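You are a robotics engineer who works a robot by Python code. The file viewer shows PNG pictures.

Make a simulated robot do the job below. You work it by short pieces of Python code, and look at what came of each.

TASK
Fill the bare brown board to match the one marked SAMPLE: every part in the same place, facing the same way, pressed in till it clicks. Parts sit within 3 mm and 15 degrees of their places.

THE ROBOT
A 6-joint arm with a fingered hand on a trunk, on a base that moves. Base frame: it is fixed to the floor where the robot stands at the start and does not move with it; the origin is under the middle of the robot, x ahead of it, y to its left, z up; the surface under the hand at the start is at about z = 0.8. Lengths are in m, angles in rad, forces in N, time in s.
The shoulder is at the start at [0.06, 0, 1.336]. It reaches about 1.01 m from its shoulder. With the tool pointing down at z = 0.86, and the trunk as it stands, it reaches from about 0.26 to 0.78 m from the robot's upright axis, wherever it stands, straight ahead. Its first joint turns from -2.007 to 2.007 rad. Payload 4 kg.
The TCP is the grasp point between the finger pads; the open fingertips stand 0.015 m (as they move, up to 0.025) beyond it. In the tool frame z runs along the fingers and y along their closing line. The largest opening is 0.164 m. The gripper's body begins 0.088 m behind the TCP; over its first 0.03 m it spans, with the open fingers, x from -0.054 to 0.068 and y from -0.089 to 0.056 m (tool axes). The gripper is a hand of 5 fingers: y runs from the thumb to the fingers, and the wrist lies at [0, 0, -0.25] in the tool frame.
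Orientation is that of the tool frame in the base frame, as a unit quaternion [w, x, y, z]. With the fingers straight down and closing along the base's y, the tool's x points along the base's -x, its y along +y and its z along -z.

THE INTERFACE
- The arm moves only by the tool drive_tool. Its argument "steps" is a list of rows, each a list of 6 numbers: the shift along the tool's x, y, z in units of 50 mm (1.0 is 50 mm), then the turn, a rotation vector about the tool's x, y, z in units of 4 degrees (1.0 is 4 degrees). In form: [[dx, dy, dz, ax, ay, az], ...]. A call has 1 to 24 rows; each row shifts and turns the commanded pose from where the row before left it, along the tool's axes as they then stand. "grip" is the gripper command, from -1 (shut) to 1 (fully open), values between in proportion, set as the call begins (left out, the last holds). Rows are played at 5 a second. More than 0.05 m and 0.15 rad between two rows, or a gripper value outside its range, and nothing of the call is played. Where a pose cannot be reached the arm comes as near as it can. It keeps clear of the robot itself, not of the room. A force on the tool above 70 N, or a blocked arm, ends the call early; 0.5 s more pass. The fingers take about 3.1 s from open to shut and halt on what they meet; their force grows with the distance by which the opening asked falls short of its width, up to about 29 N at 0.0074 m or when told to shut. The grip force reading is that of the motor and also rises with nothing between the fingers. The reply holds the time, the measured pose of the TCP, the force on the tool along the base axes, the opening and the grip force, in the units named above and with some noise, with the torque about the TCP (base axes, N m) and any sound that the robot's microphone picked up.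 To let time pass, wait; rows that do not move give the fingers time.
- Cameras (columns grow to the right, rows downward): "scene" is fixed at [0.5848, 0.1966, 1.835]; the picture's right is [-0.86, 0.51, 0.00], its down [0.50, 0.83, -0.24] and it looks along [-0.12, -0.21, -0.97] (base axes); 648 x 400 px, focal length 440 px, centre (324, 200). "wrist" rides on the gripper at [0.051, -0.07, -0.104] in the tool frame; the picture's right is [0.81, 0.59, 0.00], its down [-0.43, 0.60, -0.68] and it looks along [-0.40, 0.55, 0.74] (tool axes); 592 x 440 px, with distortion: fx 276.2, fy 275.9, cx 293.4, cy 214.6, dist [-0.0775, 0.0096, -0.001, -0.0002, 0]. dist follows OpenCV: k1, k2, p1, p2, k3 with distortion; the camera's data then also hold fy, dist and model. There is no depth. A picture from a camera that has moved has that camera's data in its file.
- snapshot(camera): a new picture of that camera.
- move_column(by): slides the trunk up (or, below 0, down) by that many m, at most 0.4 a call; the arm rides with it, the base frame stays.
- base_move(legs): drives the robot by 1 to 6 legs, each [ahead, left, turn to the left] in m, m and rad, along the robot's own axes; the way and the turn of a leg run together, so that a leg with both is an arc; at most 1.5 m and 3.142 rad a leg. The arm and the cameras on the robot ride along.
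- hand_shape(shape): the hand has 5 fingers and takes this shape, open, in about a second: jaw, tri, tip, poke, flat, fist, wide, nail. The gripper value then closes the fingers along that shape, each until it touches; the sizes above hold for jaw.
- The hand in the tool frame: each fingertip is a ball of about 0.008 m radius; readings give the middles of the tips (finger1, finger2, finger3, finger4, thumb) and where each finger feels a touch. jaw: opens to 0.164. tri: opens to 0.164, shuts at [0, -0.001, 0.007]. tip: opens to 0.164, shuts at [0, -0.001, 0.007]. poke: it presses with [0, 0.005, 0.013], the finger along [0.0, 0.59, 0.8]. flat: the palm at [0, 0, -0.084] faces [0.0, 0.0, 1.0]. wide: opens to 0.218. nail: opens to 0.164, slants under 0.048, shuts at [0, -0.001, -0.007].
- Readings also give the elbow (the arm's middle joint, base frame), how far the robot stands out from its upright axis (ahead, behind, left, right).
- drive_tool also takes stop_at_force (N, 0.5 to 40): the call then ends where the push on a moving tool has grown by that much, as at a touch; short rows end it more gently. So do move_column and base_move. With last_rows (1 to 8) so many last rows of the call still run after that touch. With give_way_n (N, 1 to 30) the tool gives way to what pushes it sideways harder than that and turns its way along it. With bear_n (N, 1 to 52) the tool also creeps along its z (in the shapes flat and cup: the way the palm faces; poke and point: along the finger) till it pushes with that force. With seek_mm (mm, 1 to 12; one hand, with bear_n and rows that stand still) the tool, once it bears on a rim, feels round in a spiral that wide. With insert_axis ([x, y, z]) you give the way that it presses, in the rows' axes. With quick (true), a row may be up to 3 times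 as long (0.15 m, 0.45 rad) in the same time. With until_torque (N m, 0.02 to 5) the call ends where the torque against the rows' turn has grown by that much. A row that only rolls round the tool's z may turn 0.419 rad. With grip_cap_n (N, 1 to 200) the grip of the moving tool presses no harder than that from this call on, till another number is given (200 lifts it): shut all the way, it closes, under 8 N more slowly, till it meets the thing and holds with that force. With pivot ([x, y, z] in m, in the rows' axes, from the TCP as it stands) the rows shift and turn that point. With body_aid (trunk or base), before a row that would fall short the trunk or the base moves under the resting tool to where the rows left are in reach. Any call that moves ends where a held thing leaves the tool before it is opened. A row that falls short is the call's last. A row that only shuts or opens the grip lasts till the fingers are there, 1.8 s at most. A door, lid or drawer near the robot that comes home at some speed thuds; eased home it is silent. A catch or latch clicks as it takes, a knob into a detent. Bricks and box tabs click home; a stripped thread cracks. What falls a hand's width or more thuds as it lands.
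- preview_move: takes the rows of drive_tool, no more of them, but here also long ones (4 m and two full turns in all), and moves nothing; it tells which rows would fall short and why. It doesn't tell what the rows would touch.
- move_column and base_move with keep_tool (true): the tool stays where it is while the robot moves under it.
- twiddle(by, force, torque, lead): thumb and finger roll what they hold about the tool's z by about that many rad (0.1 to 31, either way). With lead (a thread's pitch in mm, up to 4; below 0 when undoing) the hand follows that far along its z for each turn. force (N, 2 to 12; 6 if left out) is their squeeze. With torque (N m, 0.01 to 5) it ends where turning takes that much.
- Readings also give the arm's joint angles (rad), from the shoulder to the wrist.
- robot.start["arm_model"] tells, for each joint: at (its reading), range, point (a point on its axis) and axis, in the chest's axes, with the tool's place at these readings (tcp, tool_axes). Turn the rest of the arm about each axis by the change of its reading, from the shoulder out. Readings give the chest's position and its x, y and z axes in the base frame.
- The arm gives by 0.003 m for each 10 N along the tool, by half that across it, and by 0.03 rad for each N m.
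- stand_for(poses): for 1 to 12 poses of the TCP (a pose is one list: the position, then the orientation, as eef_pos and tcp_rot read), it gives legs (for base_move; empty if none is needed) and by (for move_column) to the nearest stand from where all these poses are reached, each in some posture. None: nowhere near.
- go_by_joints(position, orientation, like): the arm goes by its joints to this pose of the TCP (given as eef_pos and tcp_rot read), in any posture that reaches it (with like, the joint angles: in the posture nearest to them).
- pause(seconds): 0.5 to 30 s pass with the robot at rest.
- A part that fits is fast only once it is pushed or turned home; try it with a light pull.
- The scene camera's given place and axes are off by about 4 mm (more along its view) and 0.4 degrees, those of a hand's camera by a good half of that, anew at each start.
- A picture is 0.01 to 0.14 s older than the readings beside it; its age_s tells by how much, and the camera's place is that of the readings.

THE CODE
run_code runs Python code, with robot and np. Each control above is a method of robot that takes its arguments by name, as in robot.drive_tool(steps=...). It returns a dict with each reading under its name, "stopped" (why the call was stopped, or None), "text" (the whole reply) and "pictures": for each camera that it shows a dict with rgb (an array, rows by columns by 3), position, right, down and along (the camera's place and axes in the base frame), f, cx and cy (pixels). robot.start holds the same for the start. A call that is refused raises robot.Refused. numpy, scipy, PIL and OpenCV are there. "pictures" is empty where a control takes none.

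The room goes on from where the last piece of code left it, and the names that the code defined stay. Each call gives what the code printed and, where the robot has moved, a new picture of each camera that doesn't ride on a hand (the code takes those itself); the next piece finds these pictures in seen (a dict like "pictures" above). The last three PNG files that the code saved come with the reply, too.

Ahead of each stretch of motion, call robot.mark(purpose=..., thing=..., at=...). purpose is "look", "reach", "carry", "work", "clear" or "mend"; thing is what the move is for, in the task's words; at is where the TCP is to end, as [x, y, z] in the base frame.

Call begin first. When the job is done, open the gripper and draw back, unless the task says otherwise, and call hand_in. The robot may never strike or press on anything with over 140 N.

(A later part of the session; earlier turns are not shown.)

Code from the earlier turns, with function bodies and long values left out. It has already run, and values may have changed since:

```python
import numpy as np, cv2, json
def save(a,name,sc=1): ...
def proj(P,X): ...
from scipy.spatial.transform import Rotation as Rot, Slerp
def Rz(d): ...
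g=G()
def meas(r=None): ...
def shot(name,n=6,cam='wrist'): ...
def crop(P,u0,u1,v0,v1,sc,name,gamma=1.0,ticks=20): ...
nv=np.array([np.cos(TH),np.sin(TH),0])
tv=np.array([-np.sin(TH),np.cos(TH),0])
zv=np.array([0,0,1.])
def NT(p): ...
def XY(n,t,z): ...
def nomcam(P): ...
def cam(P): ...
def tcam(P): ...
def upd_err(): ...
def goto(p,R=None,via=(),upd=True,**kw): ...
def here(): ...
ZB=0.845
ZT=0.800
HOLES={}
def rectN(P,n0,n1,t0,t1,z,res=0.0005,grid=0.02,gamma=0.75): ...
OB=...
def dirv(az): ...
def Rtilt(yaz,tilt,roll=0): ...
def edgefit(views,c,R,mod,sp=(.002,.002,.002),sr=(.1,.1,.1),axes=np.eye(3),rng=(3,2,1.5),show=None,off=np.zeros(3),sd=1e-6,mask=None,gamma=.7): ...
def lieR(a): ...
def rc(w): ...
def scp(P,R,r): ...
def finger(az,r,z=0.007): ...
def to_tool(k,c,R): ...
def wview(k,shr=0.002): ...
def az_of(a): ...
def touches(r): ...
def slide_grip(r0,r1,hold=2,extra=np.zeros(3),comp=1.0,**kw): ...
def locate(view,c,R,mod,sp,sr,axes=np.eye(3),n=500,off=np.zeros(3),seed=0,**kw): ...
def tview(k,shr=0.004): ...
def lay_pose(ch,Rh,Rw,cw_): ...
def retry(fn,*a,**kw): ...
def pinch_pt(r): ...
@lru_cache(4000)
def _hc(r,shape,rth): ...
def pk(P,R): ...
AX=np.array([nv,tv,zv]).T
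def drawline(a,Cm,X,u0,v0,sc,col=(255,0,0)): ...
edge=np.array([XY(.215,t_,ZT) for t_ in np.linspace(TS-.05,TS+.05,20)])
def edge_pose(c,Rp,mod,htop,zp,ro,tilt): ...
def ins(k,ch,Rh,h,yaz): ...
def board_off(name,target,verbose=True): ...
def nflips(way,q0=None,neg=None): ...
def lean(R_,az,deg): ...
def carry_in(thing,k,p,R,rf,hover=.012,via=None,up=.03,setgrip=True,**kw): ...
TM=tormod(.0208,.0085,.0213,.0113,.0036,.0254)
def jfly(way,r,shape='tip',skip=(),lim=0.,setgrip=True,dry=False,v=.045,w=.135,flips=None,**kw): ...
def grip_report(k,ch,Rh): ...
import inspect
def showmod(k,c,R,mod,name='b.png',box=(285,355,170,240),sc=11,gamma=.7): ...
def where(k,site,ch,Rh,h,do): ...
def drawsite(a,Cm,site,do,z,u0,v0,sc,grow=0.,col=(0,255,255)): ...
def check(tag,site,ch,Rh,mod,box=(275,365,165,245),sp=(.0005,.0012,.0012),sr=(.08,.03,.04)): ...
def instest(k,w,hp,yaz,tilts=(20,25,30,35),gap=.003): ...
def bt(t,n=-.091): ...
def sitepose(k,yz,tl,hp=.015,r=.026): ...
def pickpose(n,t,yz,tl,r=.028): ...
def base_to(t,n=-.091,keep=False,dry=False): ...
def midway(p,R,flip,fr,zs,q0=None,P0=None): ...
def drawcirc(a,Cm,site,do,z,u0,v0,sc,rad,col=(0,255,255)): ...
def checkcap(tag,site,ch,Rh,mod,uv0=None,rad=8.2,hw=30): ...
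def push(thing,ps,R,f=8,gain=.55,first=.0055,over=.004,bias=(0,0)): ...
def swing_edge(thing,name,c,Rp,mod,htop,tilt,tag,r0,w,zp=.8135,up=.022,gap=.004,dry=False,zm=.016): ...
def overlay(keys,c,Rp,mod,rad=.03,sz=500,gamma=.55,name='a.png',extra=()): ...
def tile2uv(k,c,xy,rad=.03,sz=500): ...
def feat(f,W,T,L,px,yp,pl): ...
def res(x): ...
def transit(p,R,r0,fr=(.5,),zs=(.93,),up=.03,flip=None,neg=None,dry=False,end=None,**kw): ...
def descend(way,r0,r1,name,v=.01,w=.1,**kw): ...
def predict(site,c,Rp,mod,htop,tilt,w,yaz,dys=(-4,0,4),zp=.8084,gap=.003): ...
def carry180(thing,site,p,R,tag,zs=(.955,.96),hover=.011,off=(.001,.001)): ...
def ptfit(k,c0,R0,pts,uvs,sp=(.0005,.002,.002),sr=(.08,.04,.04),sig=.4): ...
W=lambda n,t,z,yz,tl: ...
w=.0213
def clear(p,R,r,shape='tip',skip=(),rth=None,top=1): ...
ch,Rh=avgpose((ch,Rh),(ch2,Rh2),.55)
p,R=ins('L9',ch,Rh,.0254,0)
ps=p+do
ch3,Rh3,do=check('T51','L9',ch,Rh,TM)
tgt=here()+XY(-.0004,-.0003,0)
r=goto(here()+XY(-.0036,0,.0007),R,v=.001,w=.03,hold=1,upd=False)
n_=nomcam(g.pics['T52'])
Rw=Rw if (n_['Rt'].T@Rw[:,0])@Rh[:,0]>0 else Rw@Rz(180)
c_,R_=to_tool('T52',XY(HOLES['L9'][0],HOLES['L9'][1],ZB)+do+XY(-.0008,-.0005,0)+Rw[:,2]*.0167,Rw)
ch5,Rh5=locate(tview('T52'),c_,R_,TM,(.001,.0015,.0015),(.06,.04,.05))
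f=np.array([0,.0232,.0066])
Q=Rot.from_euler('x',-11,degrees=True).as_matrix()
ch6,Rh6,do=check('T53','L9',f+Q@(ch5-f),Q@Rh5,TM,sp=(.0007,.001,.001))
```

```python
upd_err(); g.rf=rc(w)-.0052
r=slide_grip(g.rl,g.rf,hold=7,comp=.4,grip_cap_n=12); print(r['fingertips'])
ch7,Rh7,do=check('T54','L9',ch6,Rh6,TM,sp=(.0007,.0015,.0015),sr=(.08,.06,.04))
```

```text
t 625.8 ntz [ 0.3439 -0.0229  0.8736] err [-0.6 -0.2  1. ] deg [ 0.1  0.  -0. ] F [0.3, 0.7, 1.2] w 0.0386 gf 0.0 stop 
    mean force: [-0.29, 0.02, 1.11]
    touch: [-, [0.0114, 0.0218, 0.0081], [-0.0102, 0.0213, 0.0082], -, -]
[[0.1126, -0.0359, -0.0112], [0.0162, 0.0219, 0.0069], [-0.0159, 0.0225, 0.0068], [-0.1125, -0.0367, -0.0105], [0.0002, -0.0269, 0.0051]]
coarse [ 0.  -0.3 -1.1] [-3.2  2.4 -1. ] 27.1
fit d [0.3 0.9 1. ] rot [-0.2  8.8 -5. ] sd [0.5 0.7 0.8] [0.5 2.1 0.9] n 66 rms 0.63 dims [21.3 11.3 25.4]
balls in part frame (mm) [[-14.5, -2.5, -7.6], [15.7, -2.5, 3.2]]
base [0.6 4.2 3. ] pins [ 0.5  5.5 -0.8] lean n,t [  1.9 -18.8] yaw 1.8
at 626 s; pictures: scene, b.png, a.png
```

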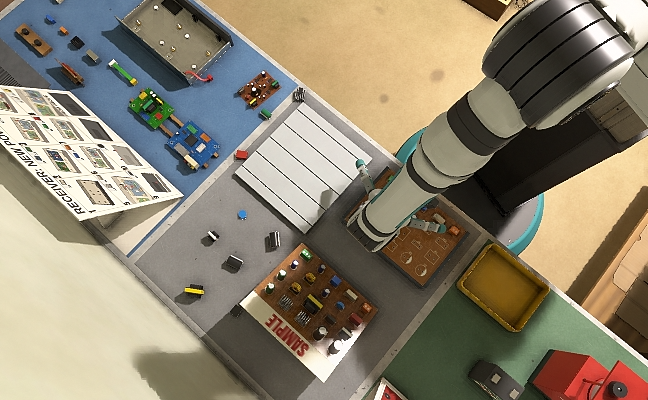

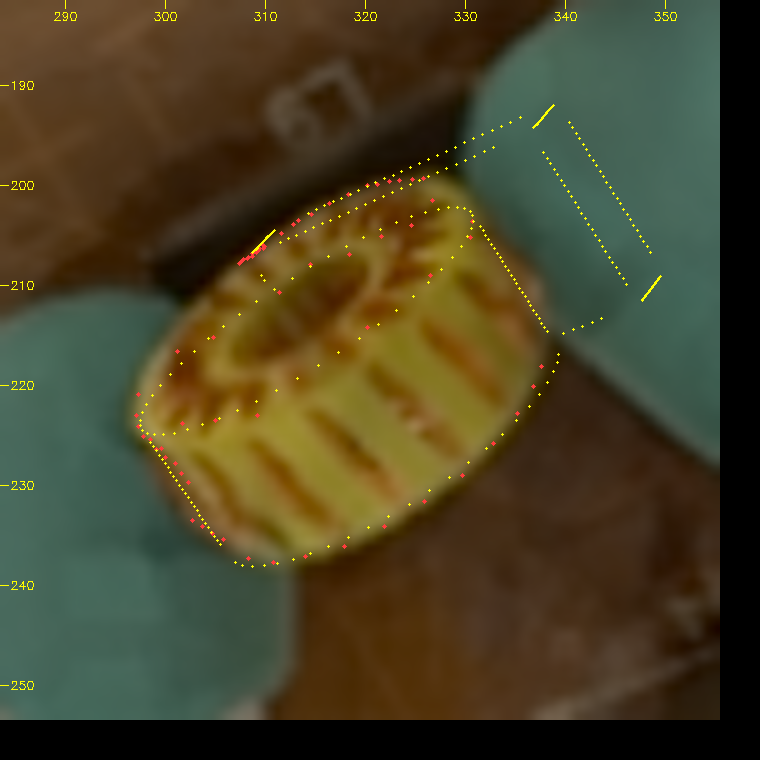

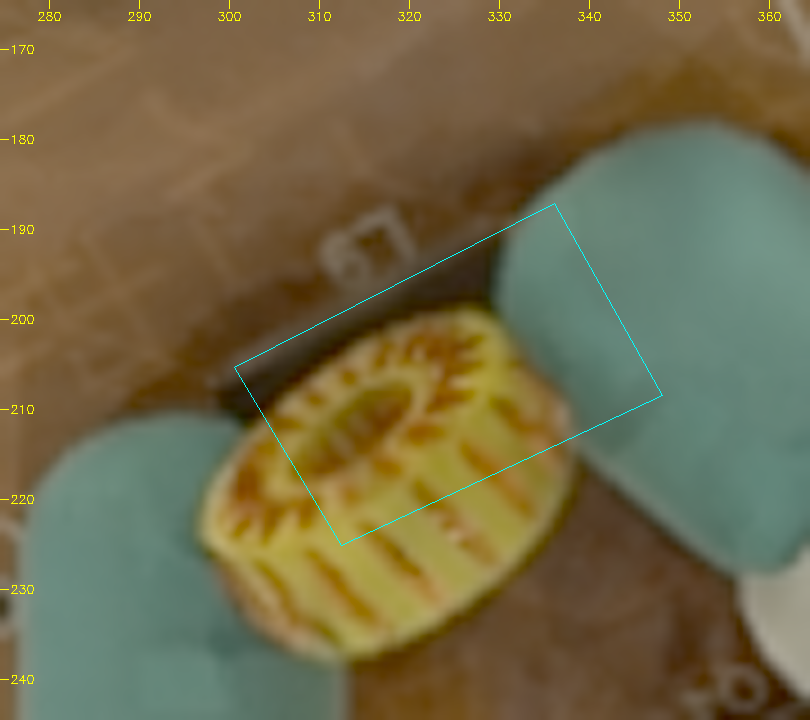

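```python
Rr=Rot.from_rotvec(np.cross(Rh5[:,0],Rh[:,0])).as_matrix()@Rh5
ch7,Rh7=locate(tview('T54'),ch5+[0,.001,0],Rr,TM,(.0005,.0012,.0012),(.05,.015,.03),show='b.png'); grip_report('T54',ch7,Rh7); where('T54','L9',ch7,Rh7,.0254,do)
showmod('T54',ch7,Rh7,TM,'a.png',box=(285,350,180,245),sc=13,gamma=.45);
for hp in(.0105,.012):
  for tl in(22,25,28,31):
    R_=Rtilt(0,tl); P_=XY(HOLES['L9'][0]+.0005,HOLES['L9'][1],ZB+hp); print(hp,tl,clear(scp(P_,R_,.0275),R_,.0275,top=4))
```

```text
coarse [-0.3  0.2 -1.5] [ 0.3  0.2 -1.3] 22.4
fit d [-0.3 -0.2  0.4] rot [-1.5 -0.5 -1.1] sd [0.3 0.5 0.6] [0.6 0.8 0.7] n 63 rms 0.48 dims [21.3 11.3 25.4]
balls in part frame (mm) [[-16.1, -0.0, -3.5], [16.0, -0.3, -2.9]]
base [-3.2  0.1  3.5] pins [-4.   0.1 -0.5] lean n,t [11.4 -0.4] yaw 2.4
0.0105 22 [(-6.2, 'bL14', 'th'), (1.6, 'bC5', 'f3'), (2.9, 'bQ4', 'f2'), (3.5, 'holder', 'f2')]
0.0105 25 [(-3.9, 'bL14', 'th'), (0.6, 'bC5', 'f3'), (1.5, 'bQ4', 'f2'), (3.5, 'holder', 'f2')]
0.0105 28 [(-1.5, 'bL14', 'th'), (-0.7, 'bC5', 'f3'), (0.1, 'bQ4', 'f2'), (3.5, 'holder', 'f2')]
0.0105 31 [(-2.3, 'bC5', 'f3'), (-0.9, 'bQ4', 'f2'), (0.7, 'bL14', 'th'), (3.5, 'holder', 'f2')]
0.012 22 [(-4.7, 'bL14', 'th'), (2.5, 'bC5', 'f3'), (2.9, 'bQ4', 'f2'), (5.0, 'holder', 'f2')]
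0.012 25 [(-2.4, 'bL14', 'th'), (1.2, 'bC5', 'f3'), (2.6, 'bQ4', 'f2'), (5.0, 'holder', 'f2')]
0.012 28 [(-0.0, 'bL14', 'th'), (0.2, 'bC5', 'f3'), (1.2, 'bQ4', 'f2'), (5.0, 'holder', 'f2')]
0.012 31 [(-1.3, 'bC5', 'f3'), (-0.0, 'bQ4', 'f2'), (2.2, 'bL14', 'th'), (5.0, 'holder', 'f2')]
at 626 s; pictures: b.png, a.png
```

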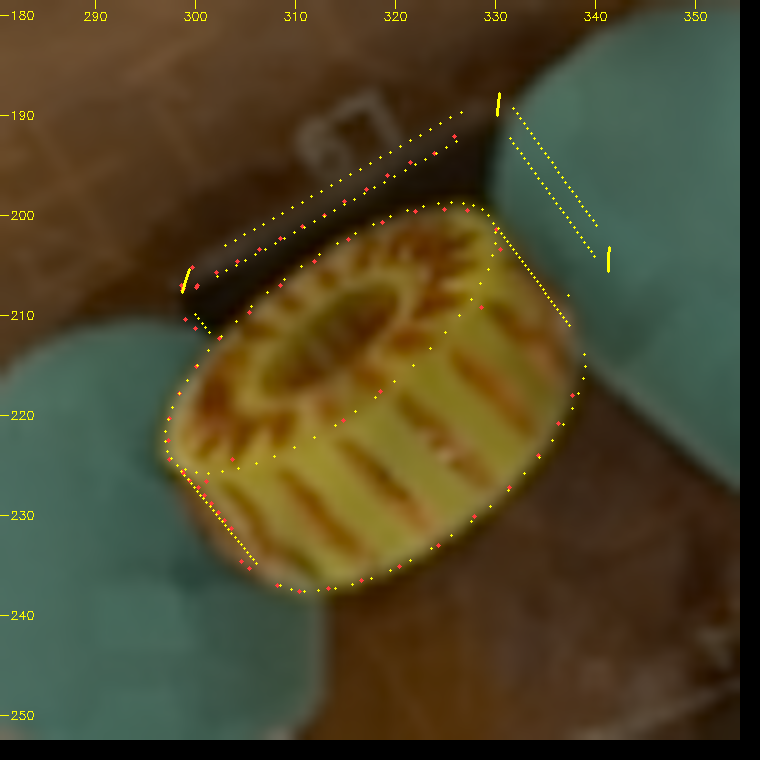

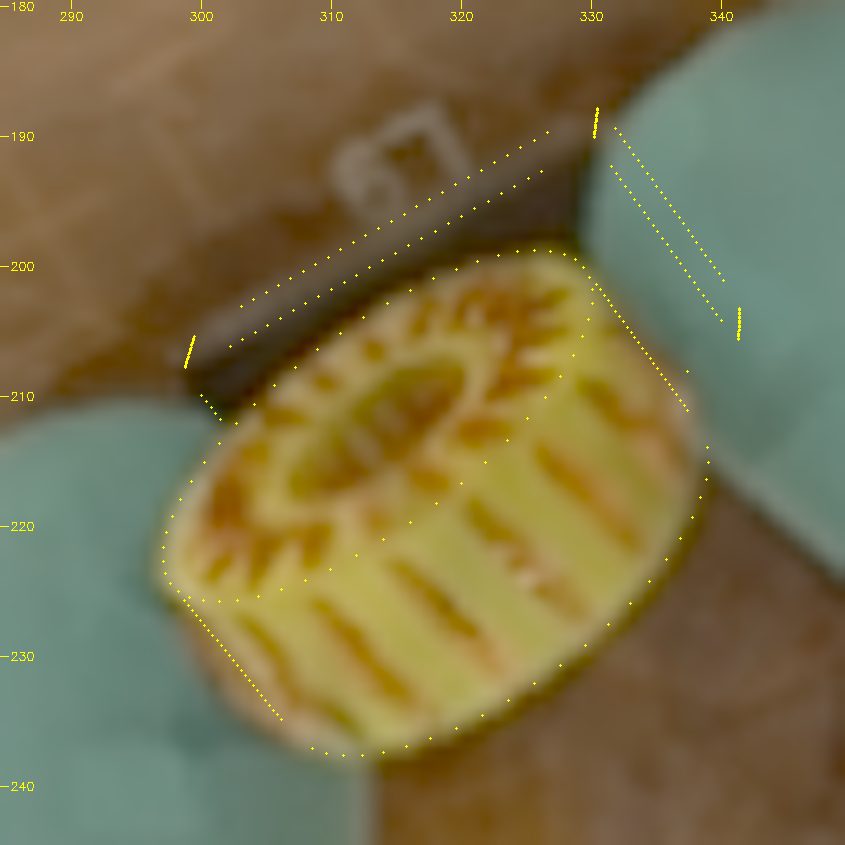

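```python
for k,r_ in(('T52',.0287),('T53',.0287),('T54',.0272)):
    n_=nomcam(g.pics[k]); print(k,clear(n_['pt']-do,n_['Rt'],r_,top=4),NT(n_['pt']-do+n_['Rt']@[0,.809*r_,.007])-[HOLES['L9'][0],HOLES['L9'][1],ZB])
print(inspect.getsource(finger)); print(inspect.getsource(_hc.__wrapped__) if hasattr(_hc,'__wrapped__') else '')
for hp,tl,dn in((.0135,33,.001),(.0135,30,.0017),(.0115,28,0),(.0095,28,0),(.0095,30,0)):
    R_=Rtilt(0,tl); P_=XY(HOLES['L9'][0]+dn,HOLES['L9'][1],ZB+hp); print(hp,tl,clear(scp(P_,R_,.0272),R_,.0272,top=4))
```

```text
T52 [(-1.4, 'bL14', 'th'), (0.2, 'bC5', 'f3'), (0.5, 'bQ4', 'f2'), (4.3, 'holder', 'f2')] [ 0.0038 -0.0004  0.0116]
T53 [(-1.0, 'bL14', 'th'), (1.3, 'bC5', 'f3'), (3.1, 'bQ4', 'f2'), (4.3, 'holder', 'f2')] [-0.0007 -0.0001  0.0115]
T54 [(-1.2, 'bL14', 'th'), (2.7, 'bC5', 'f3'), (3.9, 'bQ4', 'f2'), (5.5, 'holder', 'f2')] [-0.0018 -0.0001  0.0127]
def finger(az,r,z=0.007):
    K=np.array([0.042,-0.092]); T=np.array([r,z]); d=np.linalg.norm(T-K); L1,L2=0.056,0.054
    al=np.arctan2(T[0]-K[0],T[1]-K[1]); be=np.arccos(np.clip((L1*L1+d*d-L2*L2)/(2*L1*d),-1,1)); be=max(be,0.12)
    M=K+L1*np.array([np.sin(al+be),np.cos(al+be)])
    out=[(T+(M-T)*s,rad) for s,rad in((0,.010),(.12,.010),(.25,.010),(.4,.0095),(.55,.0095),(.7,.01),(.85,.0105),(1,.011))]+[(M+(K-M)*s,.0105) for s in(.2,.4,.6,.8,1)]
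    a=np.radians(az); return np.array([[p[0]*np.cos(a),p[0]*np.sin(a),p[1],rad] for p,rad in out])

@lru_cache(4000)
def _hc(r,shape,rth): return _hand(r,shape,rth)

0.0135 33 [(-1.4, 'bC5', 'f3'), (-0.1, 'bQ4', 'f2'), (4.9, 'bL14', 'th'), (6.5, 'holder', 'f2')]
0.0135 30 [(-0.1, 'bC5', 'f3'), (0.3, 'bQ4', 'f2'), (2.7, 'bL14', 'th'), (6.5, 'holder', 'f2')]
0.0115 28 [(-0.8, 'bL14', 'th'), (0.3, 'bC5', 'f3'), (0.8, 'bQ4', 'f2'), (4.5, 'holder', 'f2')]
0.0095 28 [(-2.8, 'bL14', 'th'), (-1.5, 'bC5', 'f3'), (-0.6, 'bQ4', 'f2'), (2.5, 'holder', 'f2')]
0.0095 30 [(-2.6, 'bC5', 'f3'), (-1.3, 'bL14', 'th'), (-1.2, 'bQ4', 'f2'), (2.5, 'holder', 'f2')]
at 626 s; pictures: none, as the robot has not moved
```

```python
ch,Rh=ch7,Rh7; g.rl=g.rf; upd_err()
pl,Rl=lay_pose(ch,Rh,lieR(nv),XY(.2212,-.21,ZT+.00565)); 
if abs(az_of(Rl[:,1]))>90: pl,Rl=lay_pose(ch,Rh@Rz(180),lieR(nv),XY(.2212,-.21,ZT+.00565))
print('natural',az_of(Rl[:,1]),np.degrees(np.arcsin(-Rl[2,1])),np.degrees(np.arcsin(Rl[2,0])))
Rl=Rtilt(0,-50); pc=np.array([0,.0222,.0068]); pl=XY(.2212+.0032,-.21,.8082)-Rl@pc
robot.mark(purpose='mend',thing='toroid',at=list(pl))
way=[(here()+[0,0,.04],g.R),(XY(.27,-.13,.925),Rtilt(0,-12)),(pl+XY(0,.005,.05),Rtilt(0,-45)),(pl+[0,0,.012],Rl)]
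r=jfly(way,g.rf,flips=nflips(way),w=.145,setgrip=False,lim=-2)
P=shot('T55',6); a=crop(P,260,400,150,270,6,None,.7,10); drawline(a,cam('T55'),edge,260,150,6); save(a,'a.png')
ch,Rh=locate(tview('T55'),ch,Rh,TM,(.0005,.001,.001),(.05,.02,.03),show='b.png'); grip_report('T55',ch,Rh); print(NT(here()+g.R@ch),az_of(-g.R@Rh[:,2]))
```

```text
natural -7.123925068710305 -75.60727808323831 1.5092909730657937
clearance 9.8 ('bQ4', 'f2') 0 / 13
t 629.8 ntz [ 0.2045 -0.2077  0.8069] err [-1.1  2.1 -0.7] deg [-0.1  0.2  0. ] F [1.4, -0.9, 0.5] w 0.038 gf 0.0 stop 
    touch: [-, [0.0095, 0.0216, 0.0081], [-0.011, 0.0216, 0.0083], -, -]
coarse [-0.2 -0.4  0.5] [ 3.4  0.1 -0.7] 29.6
fit d [-0.8  0.8  1. ] rot [-3.1 -1.3 -0.6] sd [0.4 0.6 0.7] [0.6 0.7 0.6] n 86 rms 0.56 dims [21.3 11.3 25.4]
balls in part frame (mm) [[-17.2, 0.5, -1.8], [14.9, -0.6, -1.7]]
[ 0.2225 -0.2087  0.8204] 0.3512760792834663
at 630 s; pictures: scene, a.png, b.png
```

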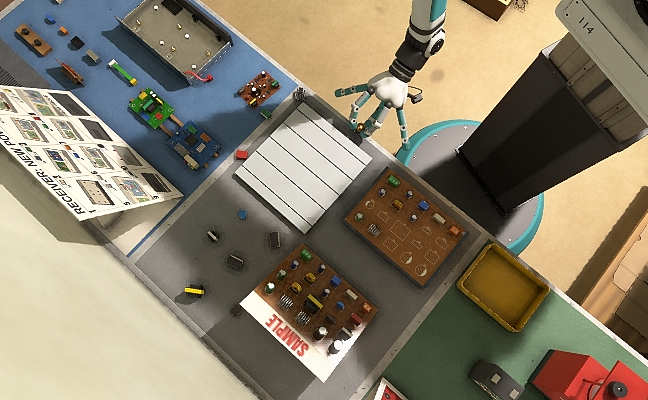

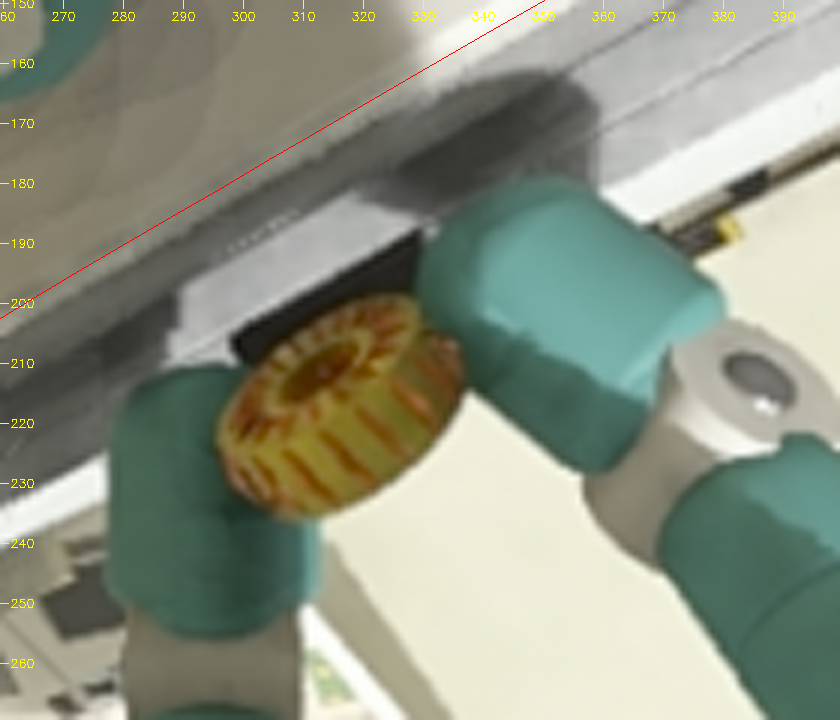

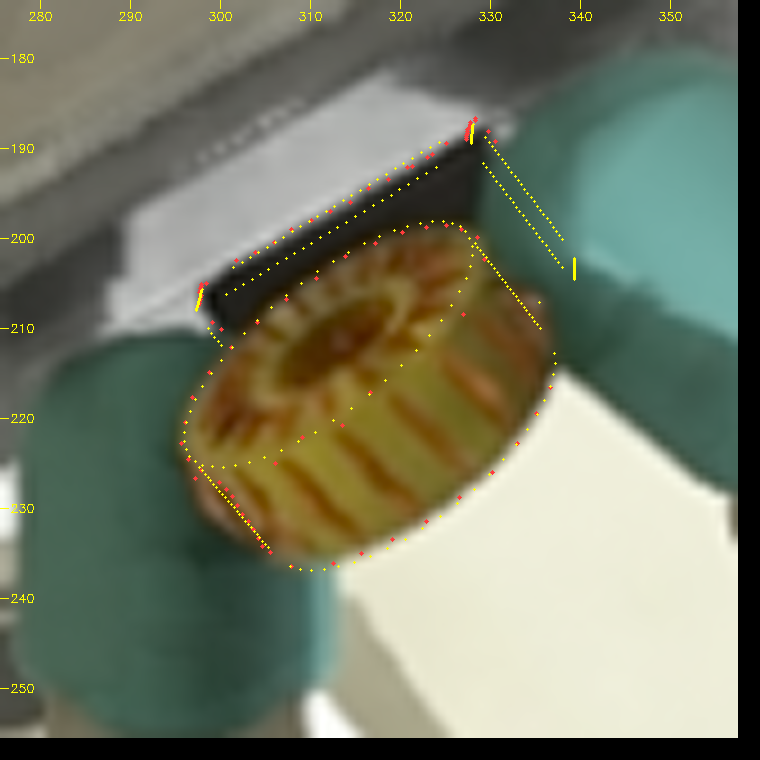

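```python
Rl=Rtilt(0,-64); pl=XY(.2215+.0018,-.209,.8082)-Rl@pc; print(clear(pl,Rl,g.rf,top=3))
r=goto(pl+[0,0,.004],Rl,v=.004,w=.06)
r=goto(pl-[0,0,.003],Rl,v=.002,stop_at_force=1.5,upd=False); g.R=Rl
print('pinch',NT(here()+Rl@pc),'part',NT(here()+Rl@ch))
ro=rc(w+.008); ra=rc(w)+.002
r=slide_grip(g.rf,ra,hold=5,comp=.55)
r=slide_grip(ra,ro,hold=2,comp=.6); upd_err()
print(NT(pinch_pt(ro)))
P=shot('T56',6); a=crop(P,260,440,150,290,5,None,.7,10); drawline(a,cam('T56'),edge,260,150,5); save(a,'a.png')
c,Rp=edgefit([wview('T56')],XY(.2215,NT(here())[1],.8046),lieR(dirv(.3)),TM,sp=(.0015,.0015,.0007),sr=(.005,.005,.03),axes=AX,rng=(2.5,1.75,1.5),show='b.png'); print(NT(c),az_of(-Rp[:,2]))
```

```text
[(0.4, 'table', 'f2'), (26.9, 'plate', 'f2'), (74.8, 'holder', 'f1')]
t 631.6 ntz [ 0.2083 -0.2114  0.7953] err [ 1.6 -2.   0.1] deg [ 0.1  0.3 -0.2] F [-1.3, -0.5, -0.3] w 0.0384 gf 0.1 stop 
    touch: [-, [0.0103, 0.0208, 0.0075], [-0.0106, 0.0218, 0.009], -, -]
t 633.1 ntz [ 0.2088 -0.2083  0.7915] err [-0.5  3.1 -3.8] deg [-0.   0.1 -0.1] F [0.1, 0.6, 0.3] w 0.0384 gf 0.0 stop stopped in row 5: the force on the tool changed by as much a
    touch: [-, [0.01, 0.0223, 0.0081], [-0.0109, 0.0214, 0.0091], -, -]
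pinch [ 0.2247 -0.2083  0.8085] part [ 0.223  -0.2093  0.8089]
t 634.5 ntz [ 0.2053 -0.2098  0.788 ] err [-1.6 -2.1 -0.6] deg [-0.   0.1 -0.1] F [0.2, -0.4, 0.2] w 0.0525 gf 0.0 stop 
    mean force: [0.2, 0.08, -0.02]
t 635.1 ntz [ 0.2054 -0.2098  0.7872] err [-0.5 -1.8  0.7] deg [ 0.1  0.3 -0.2] F [0.4, -0.1, -0.5] w 0.0605 gf 0.0 stop 
    mean force: [-0.48, -0.05, -0.13]
[ 0.2253 -0.2098  0.8121]
fit d [-2.2  1.2  0.2] rot [ 0.1  1.4 -3.6] sd [0.9 0.3 0.2] [0.3 0.5 0.8] n 81 rms 0.63 dims [21.3 11.3 25.4]
[ 0.2193 -0.2086  0.8048] -3.341562394670971
at 635 s; pictures: scene, a.png, b.png
```

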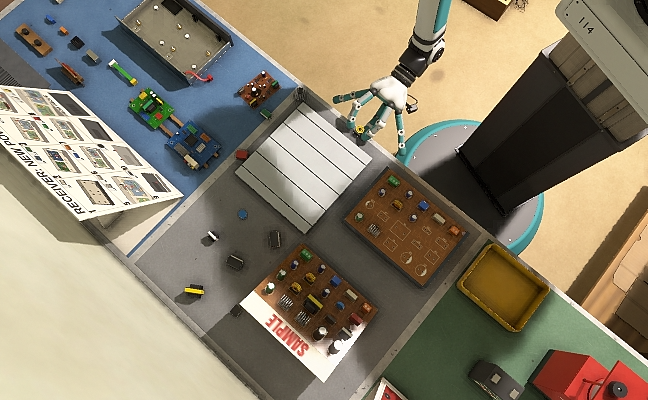

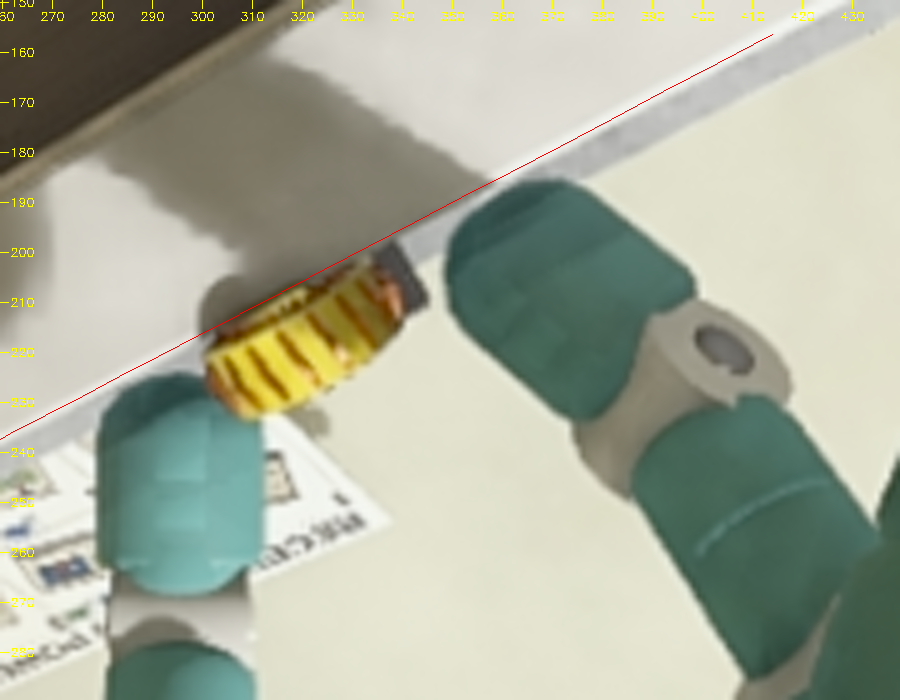

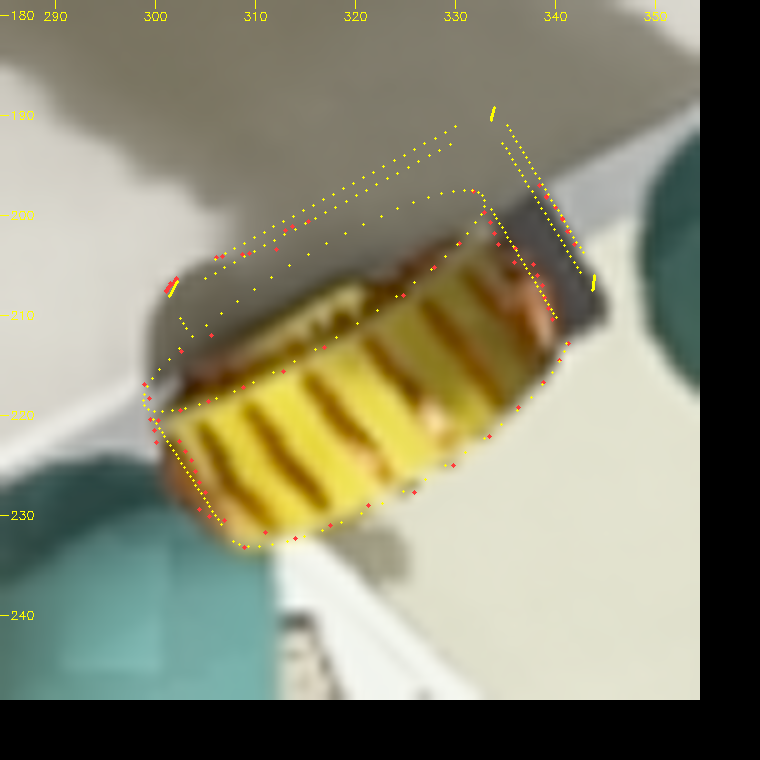

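```python
vis=lambda L:(L[:,1]>-.002)|(L[:,2]>.007)
c,Rp=edgefit([wview('T56')],XY(.2208,-.2086,.8050),lieR(dirv(0)),TM,sp=(.0015,.0015,.001),sr=(.005,.005,.03),axes=AX,rng=(2,1.5,1.5),show='b.png',mask=vis); print(NT(c),az_of(-Rp[:,2]))
P=shot('S57',12,'scene'); a=rectN(cam('S57'),.19,.26,-.245,-.175,.809,res=.0001,grid=.01); save(a,'a.png')
```

```text
fit d [ 4.4 -1.4  1.6] rot [-0.2  0.1 -2.1] sd [1.2 0.4 0.3] [0.4 0.3 1.2] n 49 rms 0.58 dims [21.3 11.3 25.4]
[ 0.2252 -0.21    0.8066] -2.109144015322429
at 635 s; pictures: b.png, a.png
```

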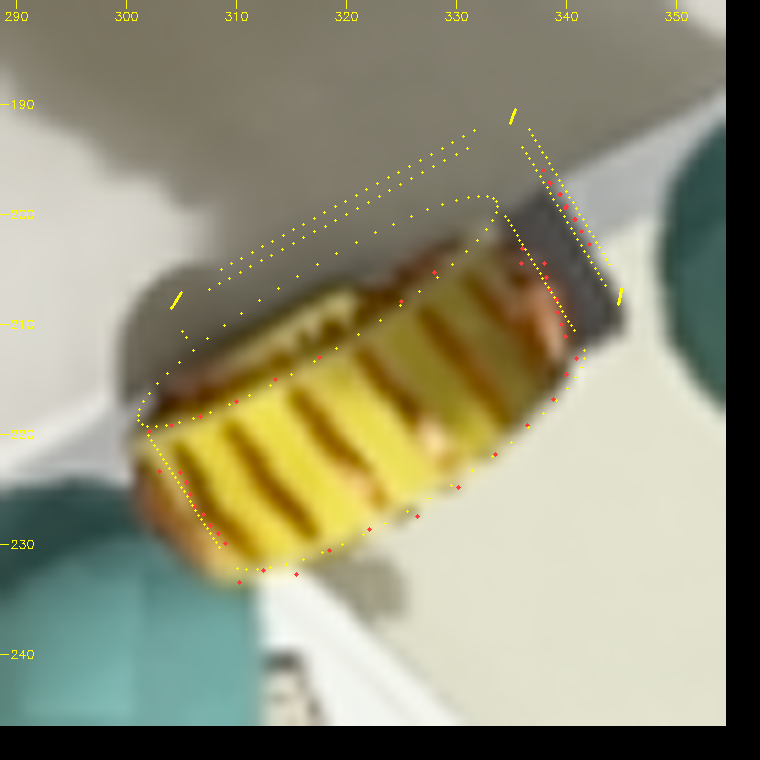

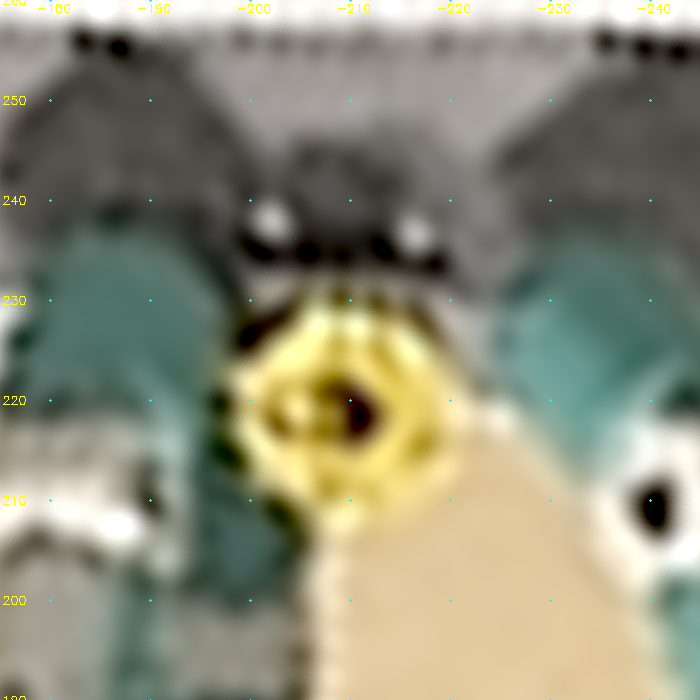

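```python
def grab(thing,name,c,Rp,Pk,R,ro,w,tag,sq=.003,lift=(0,0,.025),f=1.5,cap=2.5,purpose='carry',zs=.003,comp=1.0,ez=.0003,deep=.003):
    r1=rc(w)+.0012; g.rl=rc(w)-sq
    r=goto(scp(Pk+[0,0,zs],R,ro),R,v=.004)
    r=slide_grip(ro,r1,hold=2,extra=Pk+[0,0,zs]-pinch_pt(ro),grip_cap_n=cap)
    if np.linalg.norm(r['wrist_force'])<2.5: upd_err()
    r=goto(scp(Pk-[0,0,deep],R,r1),R,v=.002,stop_at_force=f,upd=False); g.R=R
    if r['stopped'] and not touches(r) and pinch_pt(r1)[2]>Pk[2]+.0012:
        r=goto(scp(Pk-[0,0,deep],R,r1),R,v=.002,stop_at_force=f+.5,upd=False); g.R=R
    if not r['stopped']: upd_err()
    print('pinch pt',NT(pinch_pt(r1)),'want',NT(Pk))
    r=slide_grip(r1,g.rl,hold=2,extra=np.array([0,0,ez]),comp=comp)
    P=shot(tag+'a',4); a=crop(P,260,400,150,270,5,None,.7,10); OB.pop('l'+name,None)
    if lift is not None:
        robot.mark(purpose=purpose,thing=thing,at=list(here()+XY(*lift)))
        r=retry(goto,here()+XY(*lift),v=.01)
        P2=shot(tag+'b',6); a=np.hstack([a,crop(P2,260,400,150,270,5,None,.7,10)])
    save(a,'a.png'); print(r['fingertips'][1:3],r['fingertips'][4])
    return to_tool(tag+'a',c,Rp)
c=XY(.2208,-.2092,.8052); Rp=lieR(dirv(-3.3))
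Pk,R,p=edge_pose(c,Rp,TM,.0075,.8080,ro,-63)
robot.mark(purpose='reach',thing='toroid',at=list(p))
ch,Rh=grab('toroid','torF',c,Rp,Pk,R,ro,w,'T58',lift=None,zs=.004,comp=.5,ez=0)
grip_report('T58a',ch,Rh)
```

```text
t 636.4 ntz [ 0.1954 -0.2061  0.7856] err [-0.4  1.6 -1.8] deg [ 0.2 -0.2  0.2] F [0.0, -0.8, -0.1] w 0.0608 gf 0.0 stop 
t 637.3 ntz [ 0.1983 -0.209   0.7934] err [ 1.3 -0.8  1.9] deg [ 0.3 -0.1  0.3] F [-0.4, -0.4, -0.6] w 0.0495 gf 0.1 stop 
    mean force: [0.09, -0.19, -0.22]
t 639.0 ntz [ 0.1967 -0.2086  0.7851] err [-1.6 -0.1 -8.3] deg [ 0.4 -0.3  0.2] F [0.1, -0.1, 1.0] w 0.0506 gf 0.1 stop stopped in row 6: the force on the tool changed by as much a
    touch: [-, -, [-0.0209, 0.0223, 0.0131], -, -]
pinch pt [ 0.215  -0.2097  0.8056] want [ 0.2156 -0.2089  0.808 ]
t 640.1 ntz [ 0.1971 -0.2078  0.7892] err [-0.6  0.7  2.6] deg [ 0.2 -0.2  0.2] F [0.3, -0.5, 0.8] w 0.047 gf 2.7 stop 
    mean force: [-0.14, -0.26, 0.66]
    touch: [-, [0.0156, 0.0219, 0.0109], [-0.0147, 0.0226, 0.0097], -, -]
[[0.0177, 0.0236, 0.0059], [-0.0177, 0.0252, 0.006]] [-0.0005, -0.0281, 0.0048]
balls in part frame (mm) [[-17.7, 2.5, 7.9], [17.7, 3.8, 7.0]]
at 640 s; pictures: scene, a.png
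```

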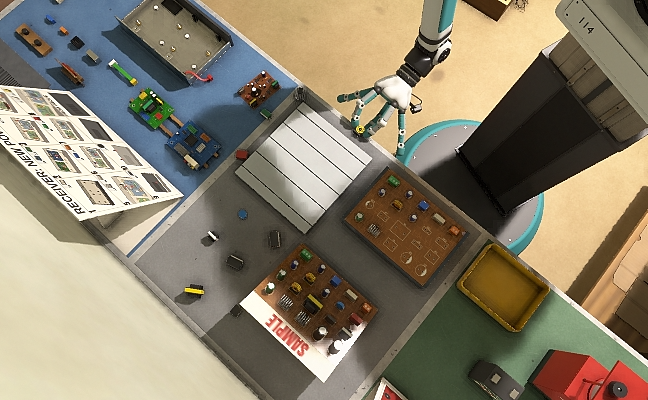

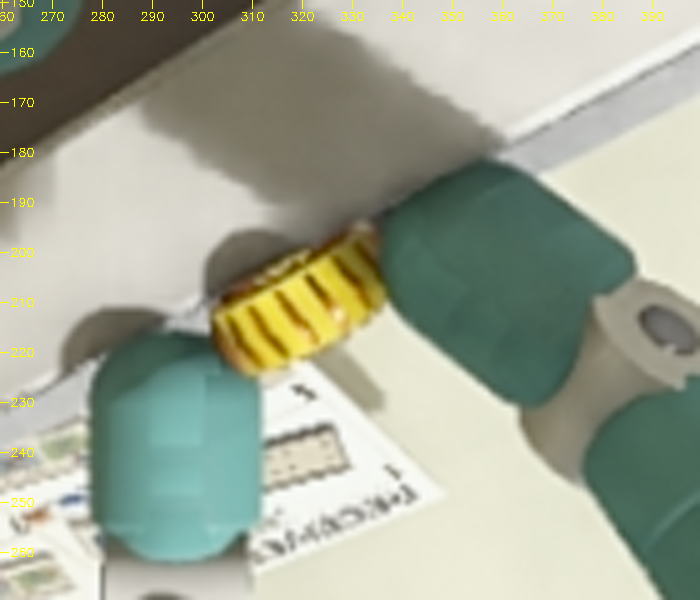

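```python
robot.mark(purpose='carry',thing='toroid',at=list(XY(.35,-.024,.88)))
r=retry(goto,here()+XY(.004,0,.008),v=.005)
g.rf=rc(w)-.005
r=slide_grip(g.rl,g.rf,hold=6,comp=.5,grip_cap_n=7); upd_err()
P2=shot('T59',6); save(crop(P2,260,400,150,270,6,None,.7,10),'a.png'); print(r['fingertips'])
ch0=ch.copy(); ch0[0]=0
ch,Rh=locate(tview('T59'),ch0,Rh,TM,(.0005,.0012,.0012),(.08,.02,.03),show='b.png'); grip_report('T59',ch,Rh)
p,R=ins('L9',ch,Rh,.0254,0); print(clear(p,R,g.rf,top=3))
```

```text
t 641.1 ntz [ 0.2017 -0.2073  0.7954] err [-0.3  1.4  0.8] deg [ 0.3 -0.1  0.3] F [-0.1, 0.3, -0.2] w 0.0466 gf 2.2 stop 
    touch: [-, [0.0113, 0.0251, 0.0071], [-0.0112, 0.0252, 0.0075], -, -]
t 643.8 ntz [ 0.2025 -0.2082  0.7974] err [ 0.6 -0.7  1.3] deg [ 0.3 -0.1  0.3] F [-0.4, -0.8, -0.2] w 0.0381 gf 0.0 stop 
    mean force: [-0.15, 0.19, -0.03]
    touch: [-, [0.0116, 0.0229, 0.0081], [-0.0106, 0.023, 0.0084], -, -]
[[0.1135, -0.0368, -0.011], [0.017, 0.0224, 0.0072], [-0.0169, 0.0219, 0.008], [-0.1119, -0.0361, -0.011], [0.0005, -0.0255, 0.0071]]
coarse [-0.1 -0.9  1.3] [1.5 0.3 0. ] 30.1
fit d [ 0.  -0.6  0.4] rot [-0.2 -0.8 -1.2] sd [0.3 0.5 0.7] [0.4 0.7 0.5] n 103 rms 0.62 dims [21.3 11.3 25.4]
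balls in part frame (mm) [[-17.0, 3.2, 8.1], [16.9, 1.5, 7.6]]
ins yaz -1.5 tilt 25.3 roll 0.0 pinch h 21.3
[(1.0, 'bQ4', 'f2'), (6.6, 'bL14', 'th'), (7.4, 'bC5', 'f3')]
at 644 s; pictures: scene, a.png, b.png
```

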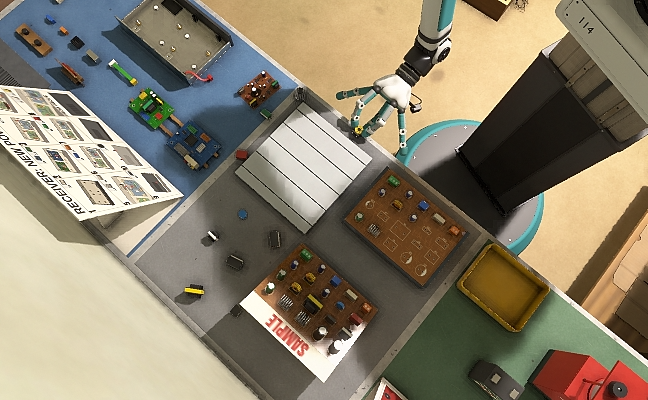

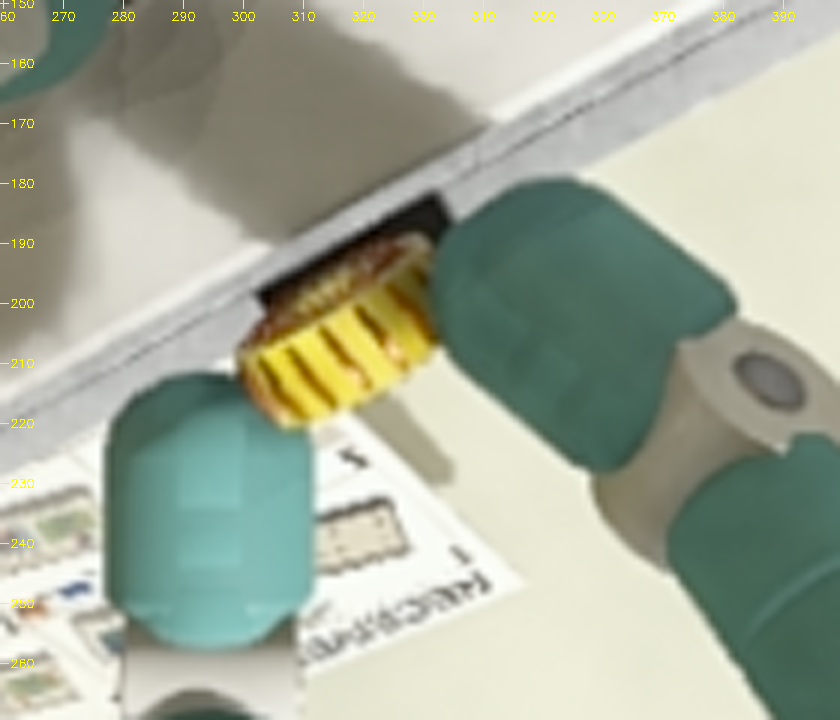

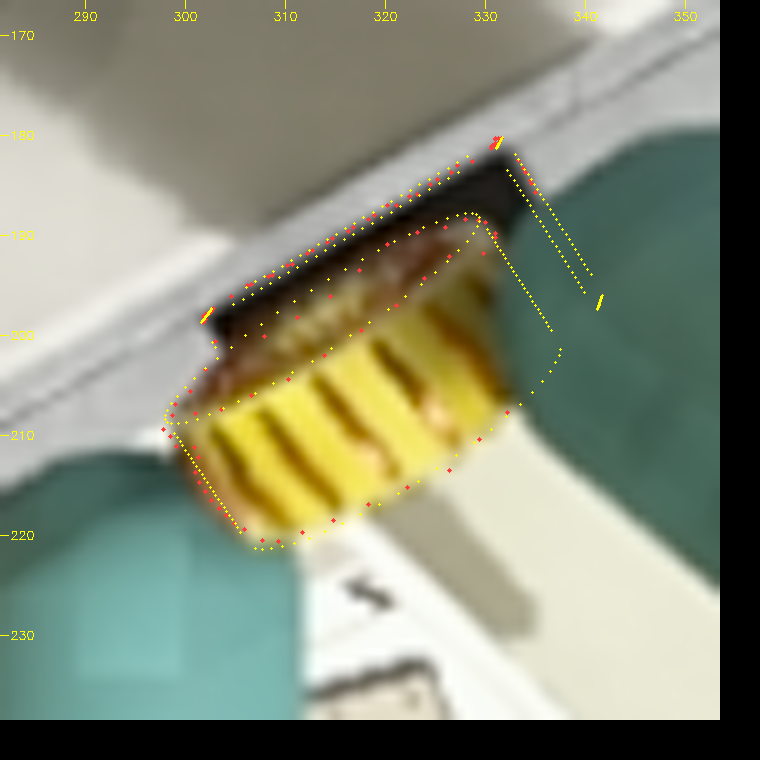

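```python
r=carry_in('toroid','L9',p+XY(.0013,.0016,0),R,g.rf,hover=.009,setgrip=False,up=.04,via=[(here()+XY(.004,.005,.03),g.R),(XY(.27,-.14,.925),Rtilt(0,-12))])
P=shot('T60',8); print(r['fingertips'],r['joint angles'])
do=board_off('T60','L9'); where('T60','L9',ch,Rh,.0254,do)
a=showmod('T60',ch,Rh,TM,None,box=(290,345,165,225),sc=14,gamma=.5); drawsite(a,cam('T60'),'L9',do,0,290,165,14,.0018); b=crop(P,290,345,165,225,14,None,.5,5); save(np.hstack([a,b]),'a.png')
```

```text
clearance 5.1 ('bQ4', 'f2') 13 / 14
t 647.9 ntz [ 0.3486 -0.0236  0.8902] err [ 0.6 -1.2 -0.7] deg [-0.1  0.1  0. ] F [-0.1, -0.2, -0.2] w 0.0377 gf 0.0 stop 
    touch: [-, [0.0097, 0.0224, 0.0076], [-0.0106, 0.0221, 0.0078], -, -]
[[0.1135, -0.0368, -0.011], [0.0158, 0.0223, 0.0063], [-0.016, 0.0218, 0.0069], [-0.1141, -0.0366, -0.0107], [0.0005, -0.0255, 0.0071]] [-0.023, 1.255, 0.0, 1.574, -0.159, 0.747, -0.119]
board offset mm [0.91 1.61] [('T8', -1, [1.0, 1.7]), ('Q3', -1, [0.5, 1.9]), ('T8', 1, [1.0, 1.6]), ('Q3', 1, [0.6, 1.3]), ('D7', -1, [0.7, 1.1]), ('V12', -1, [1.5, 1.7]), ('V12', 1, [1.5, 1.6])]
base [ 0.6 -1.3  8.3] pins [ 0.6 -1.3  4.3] lean n,t [ 0. -0.] yaw -0.0
at 648 s; pictures: scene, a.png
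```

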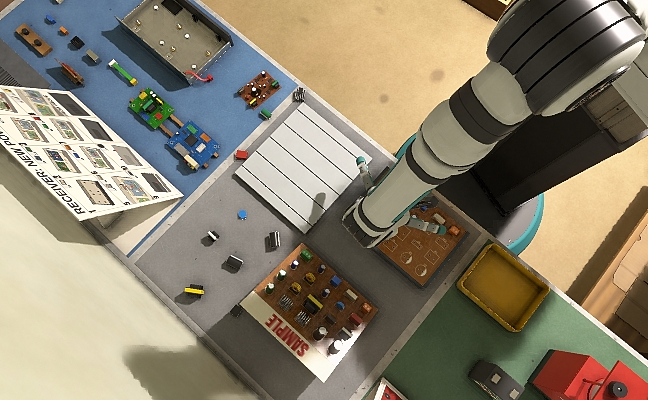

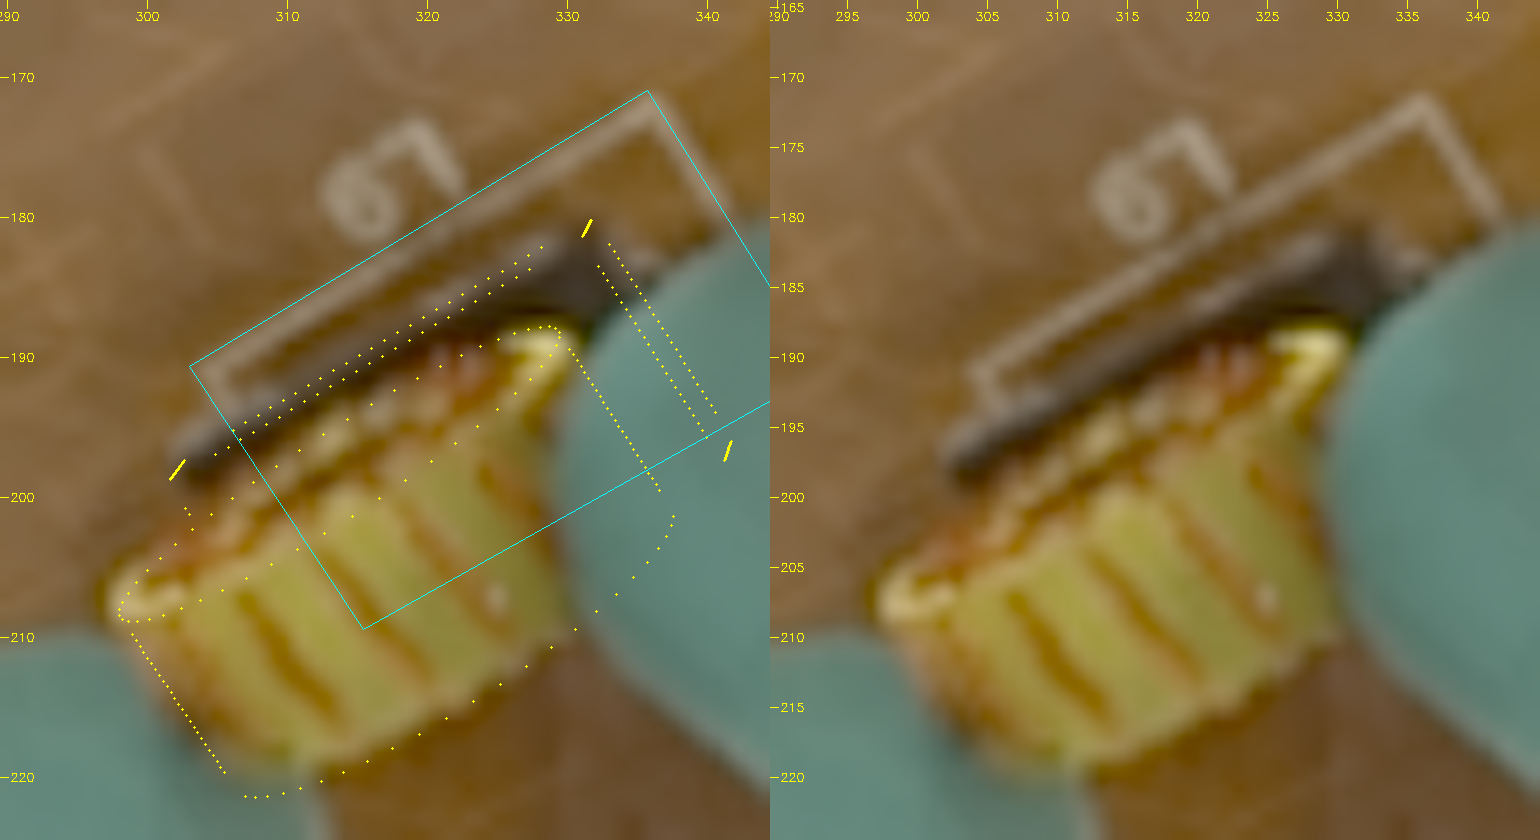

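```python
TP=np.array([(10.65,-5.65,-12.7),(-10.65,-5.65,-12.7),(0,4.25,12.7),(0,-4.25,12.7)])*1e-3
Cm=tcam('T60'); uv0=proj(Cm,ch+TP@Rh.T); print(uv0.round(1))
ch2,Rh2=ptfit('T60',ch,Rh,TP,np.array([(301.9,196.1),(331.6,180.2),uv0[2]+(-.3,-1.0),uv0[3]+(-.3,-1.0)]),sp=(.0005,.001,.001),sr=(.04,.02,.03))
do2=do+XY(.0003,.0003,0); where('T60','L9',ch2,Rh2,.0254,do2)
ch,Rh=ch2,Rh2; p,R=ins('L9',ch,Rh,.0254,0); ps=p+do2
r=push('toroid',ps,R,2.5,over=-.001,gain=.7)
P=shot('T61',8); do=board_off('T61','L9',False); where('T61','L9',ch,Rh,.0254,do+XY(.0003,.0003,0))
a=showmod('T61',ch,Rh,TM,None,box=(290,345,165,225),sc=14,gamma=.5); drawsite(a,cam('T61'),'L9',do+XY(.0003,.0003,0),0,290,165,14,.0018); b=crop(P,290,345,165,225,14,None,.5,5); save(np.hstack([a,b]),'a.png')
```

```text
[[302.8 197.2]
 [331.8 180. ]
 [318.5 217.5]
 [309.8 204.3]]
res [ 0.4  0.5 -0.2 -0.7 -0.6  0.3  0.5 -0.1 -0.2 -0.4  0.3 -0.1 -0.   1.1 -0.2] [-0.1 -0.4  0.3] [-0.1 -0.   1.8] -0.004
base [-0.2 -1.9  8.2] pins [-0.2 -1.9  4.2] lean n,t [-0.1  0.8] yaw -1.7
ins yaz 0.5 tilt 25.5 roll 0.9 pinch h 21.4
t 649.5 ntz [ 0.3491 -0.0223  0.8843] err [0.1 0.7 1.3] deg [-0.2 -0.1 -0. ] F [0.4, -0.2, -0.8] w 0.0375 gf 0.1 stop 
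    touch: [-, [0.0103, 0.0217, 0.0079], [-0.0109, 0.022, 0.0073], -, -]
vs seat (n,t,z mm) [0.3 0.3 2.3] no snap
base [-0.4 -0.1  2.3] pins [-0.4 -0.1 -1.7] lean n,t [0.1 0.1] yaw -0.1
at 649 s; pictures: scene, a.png
```

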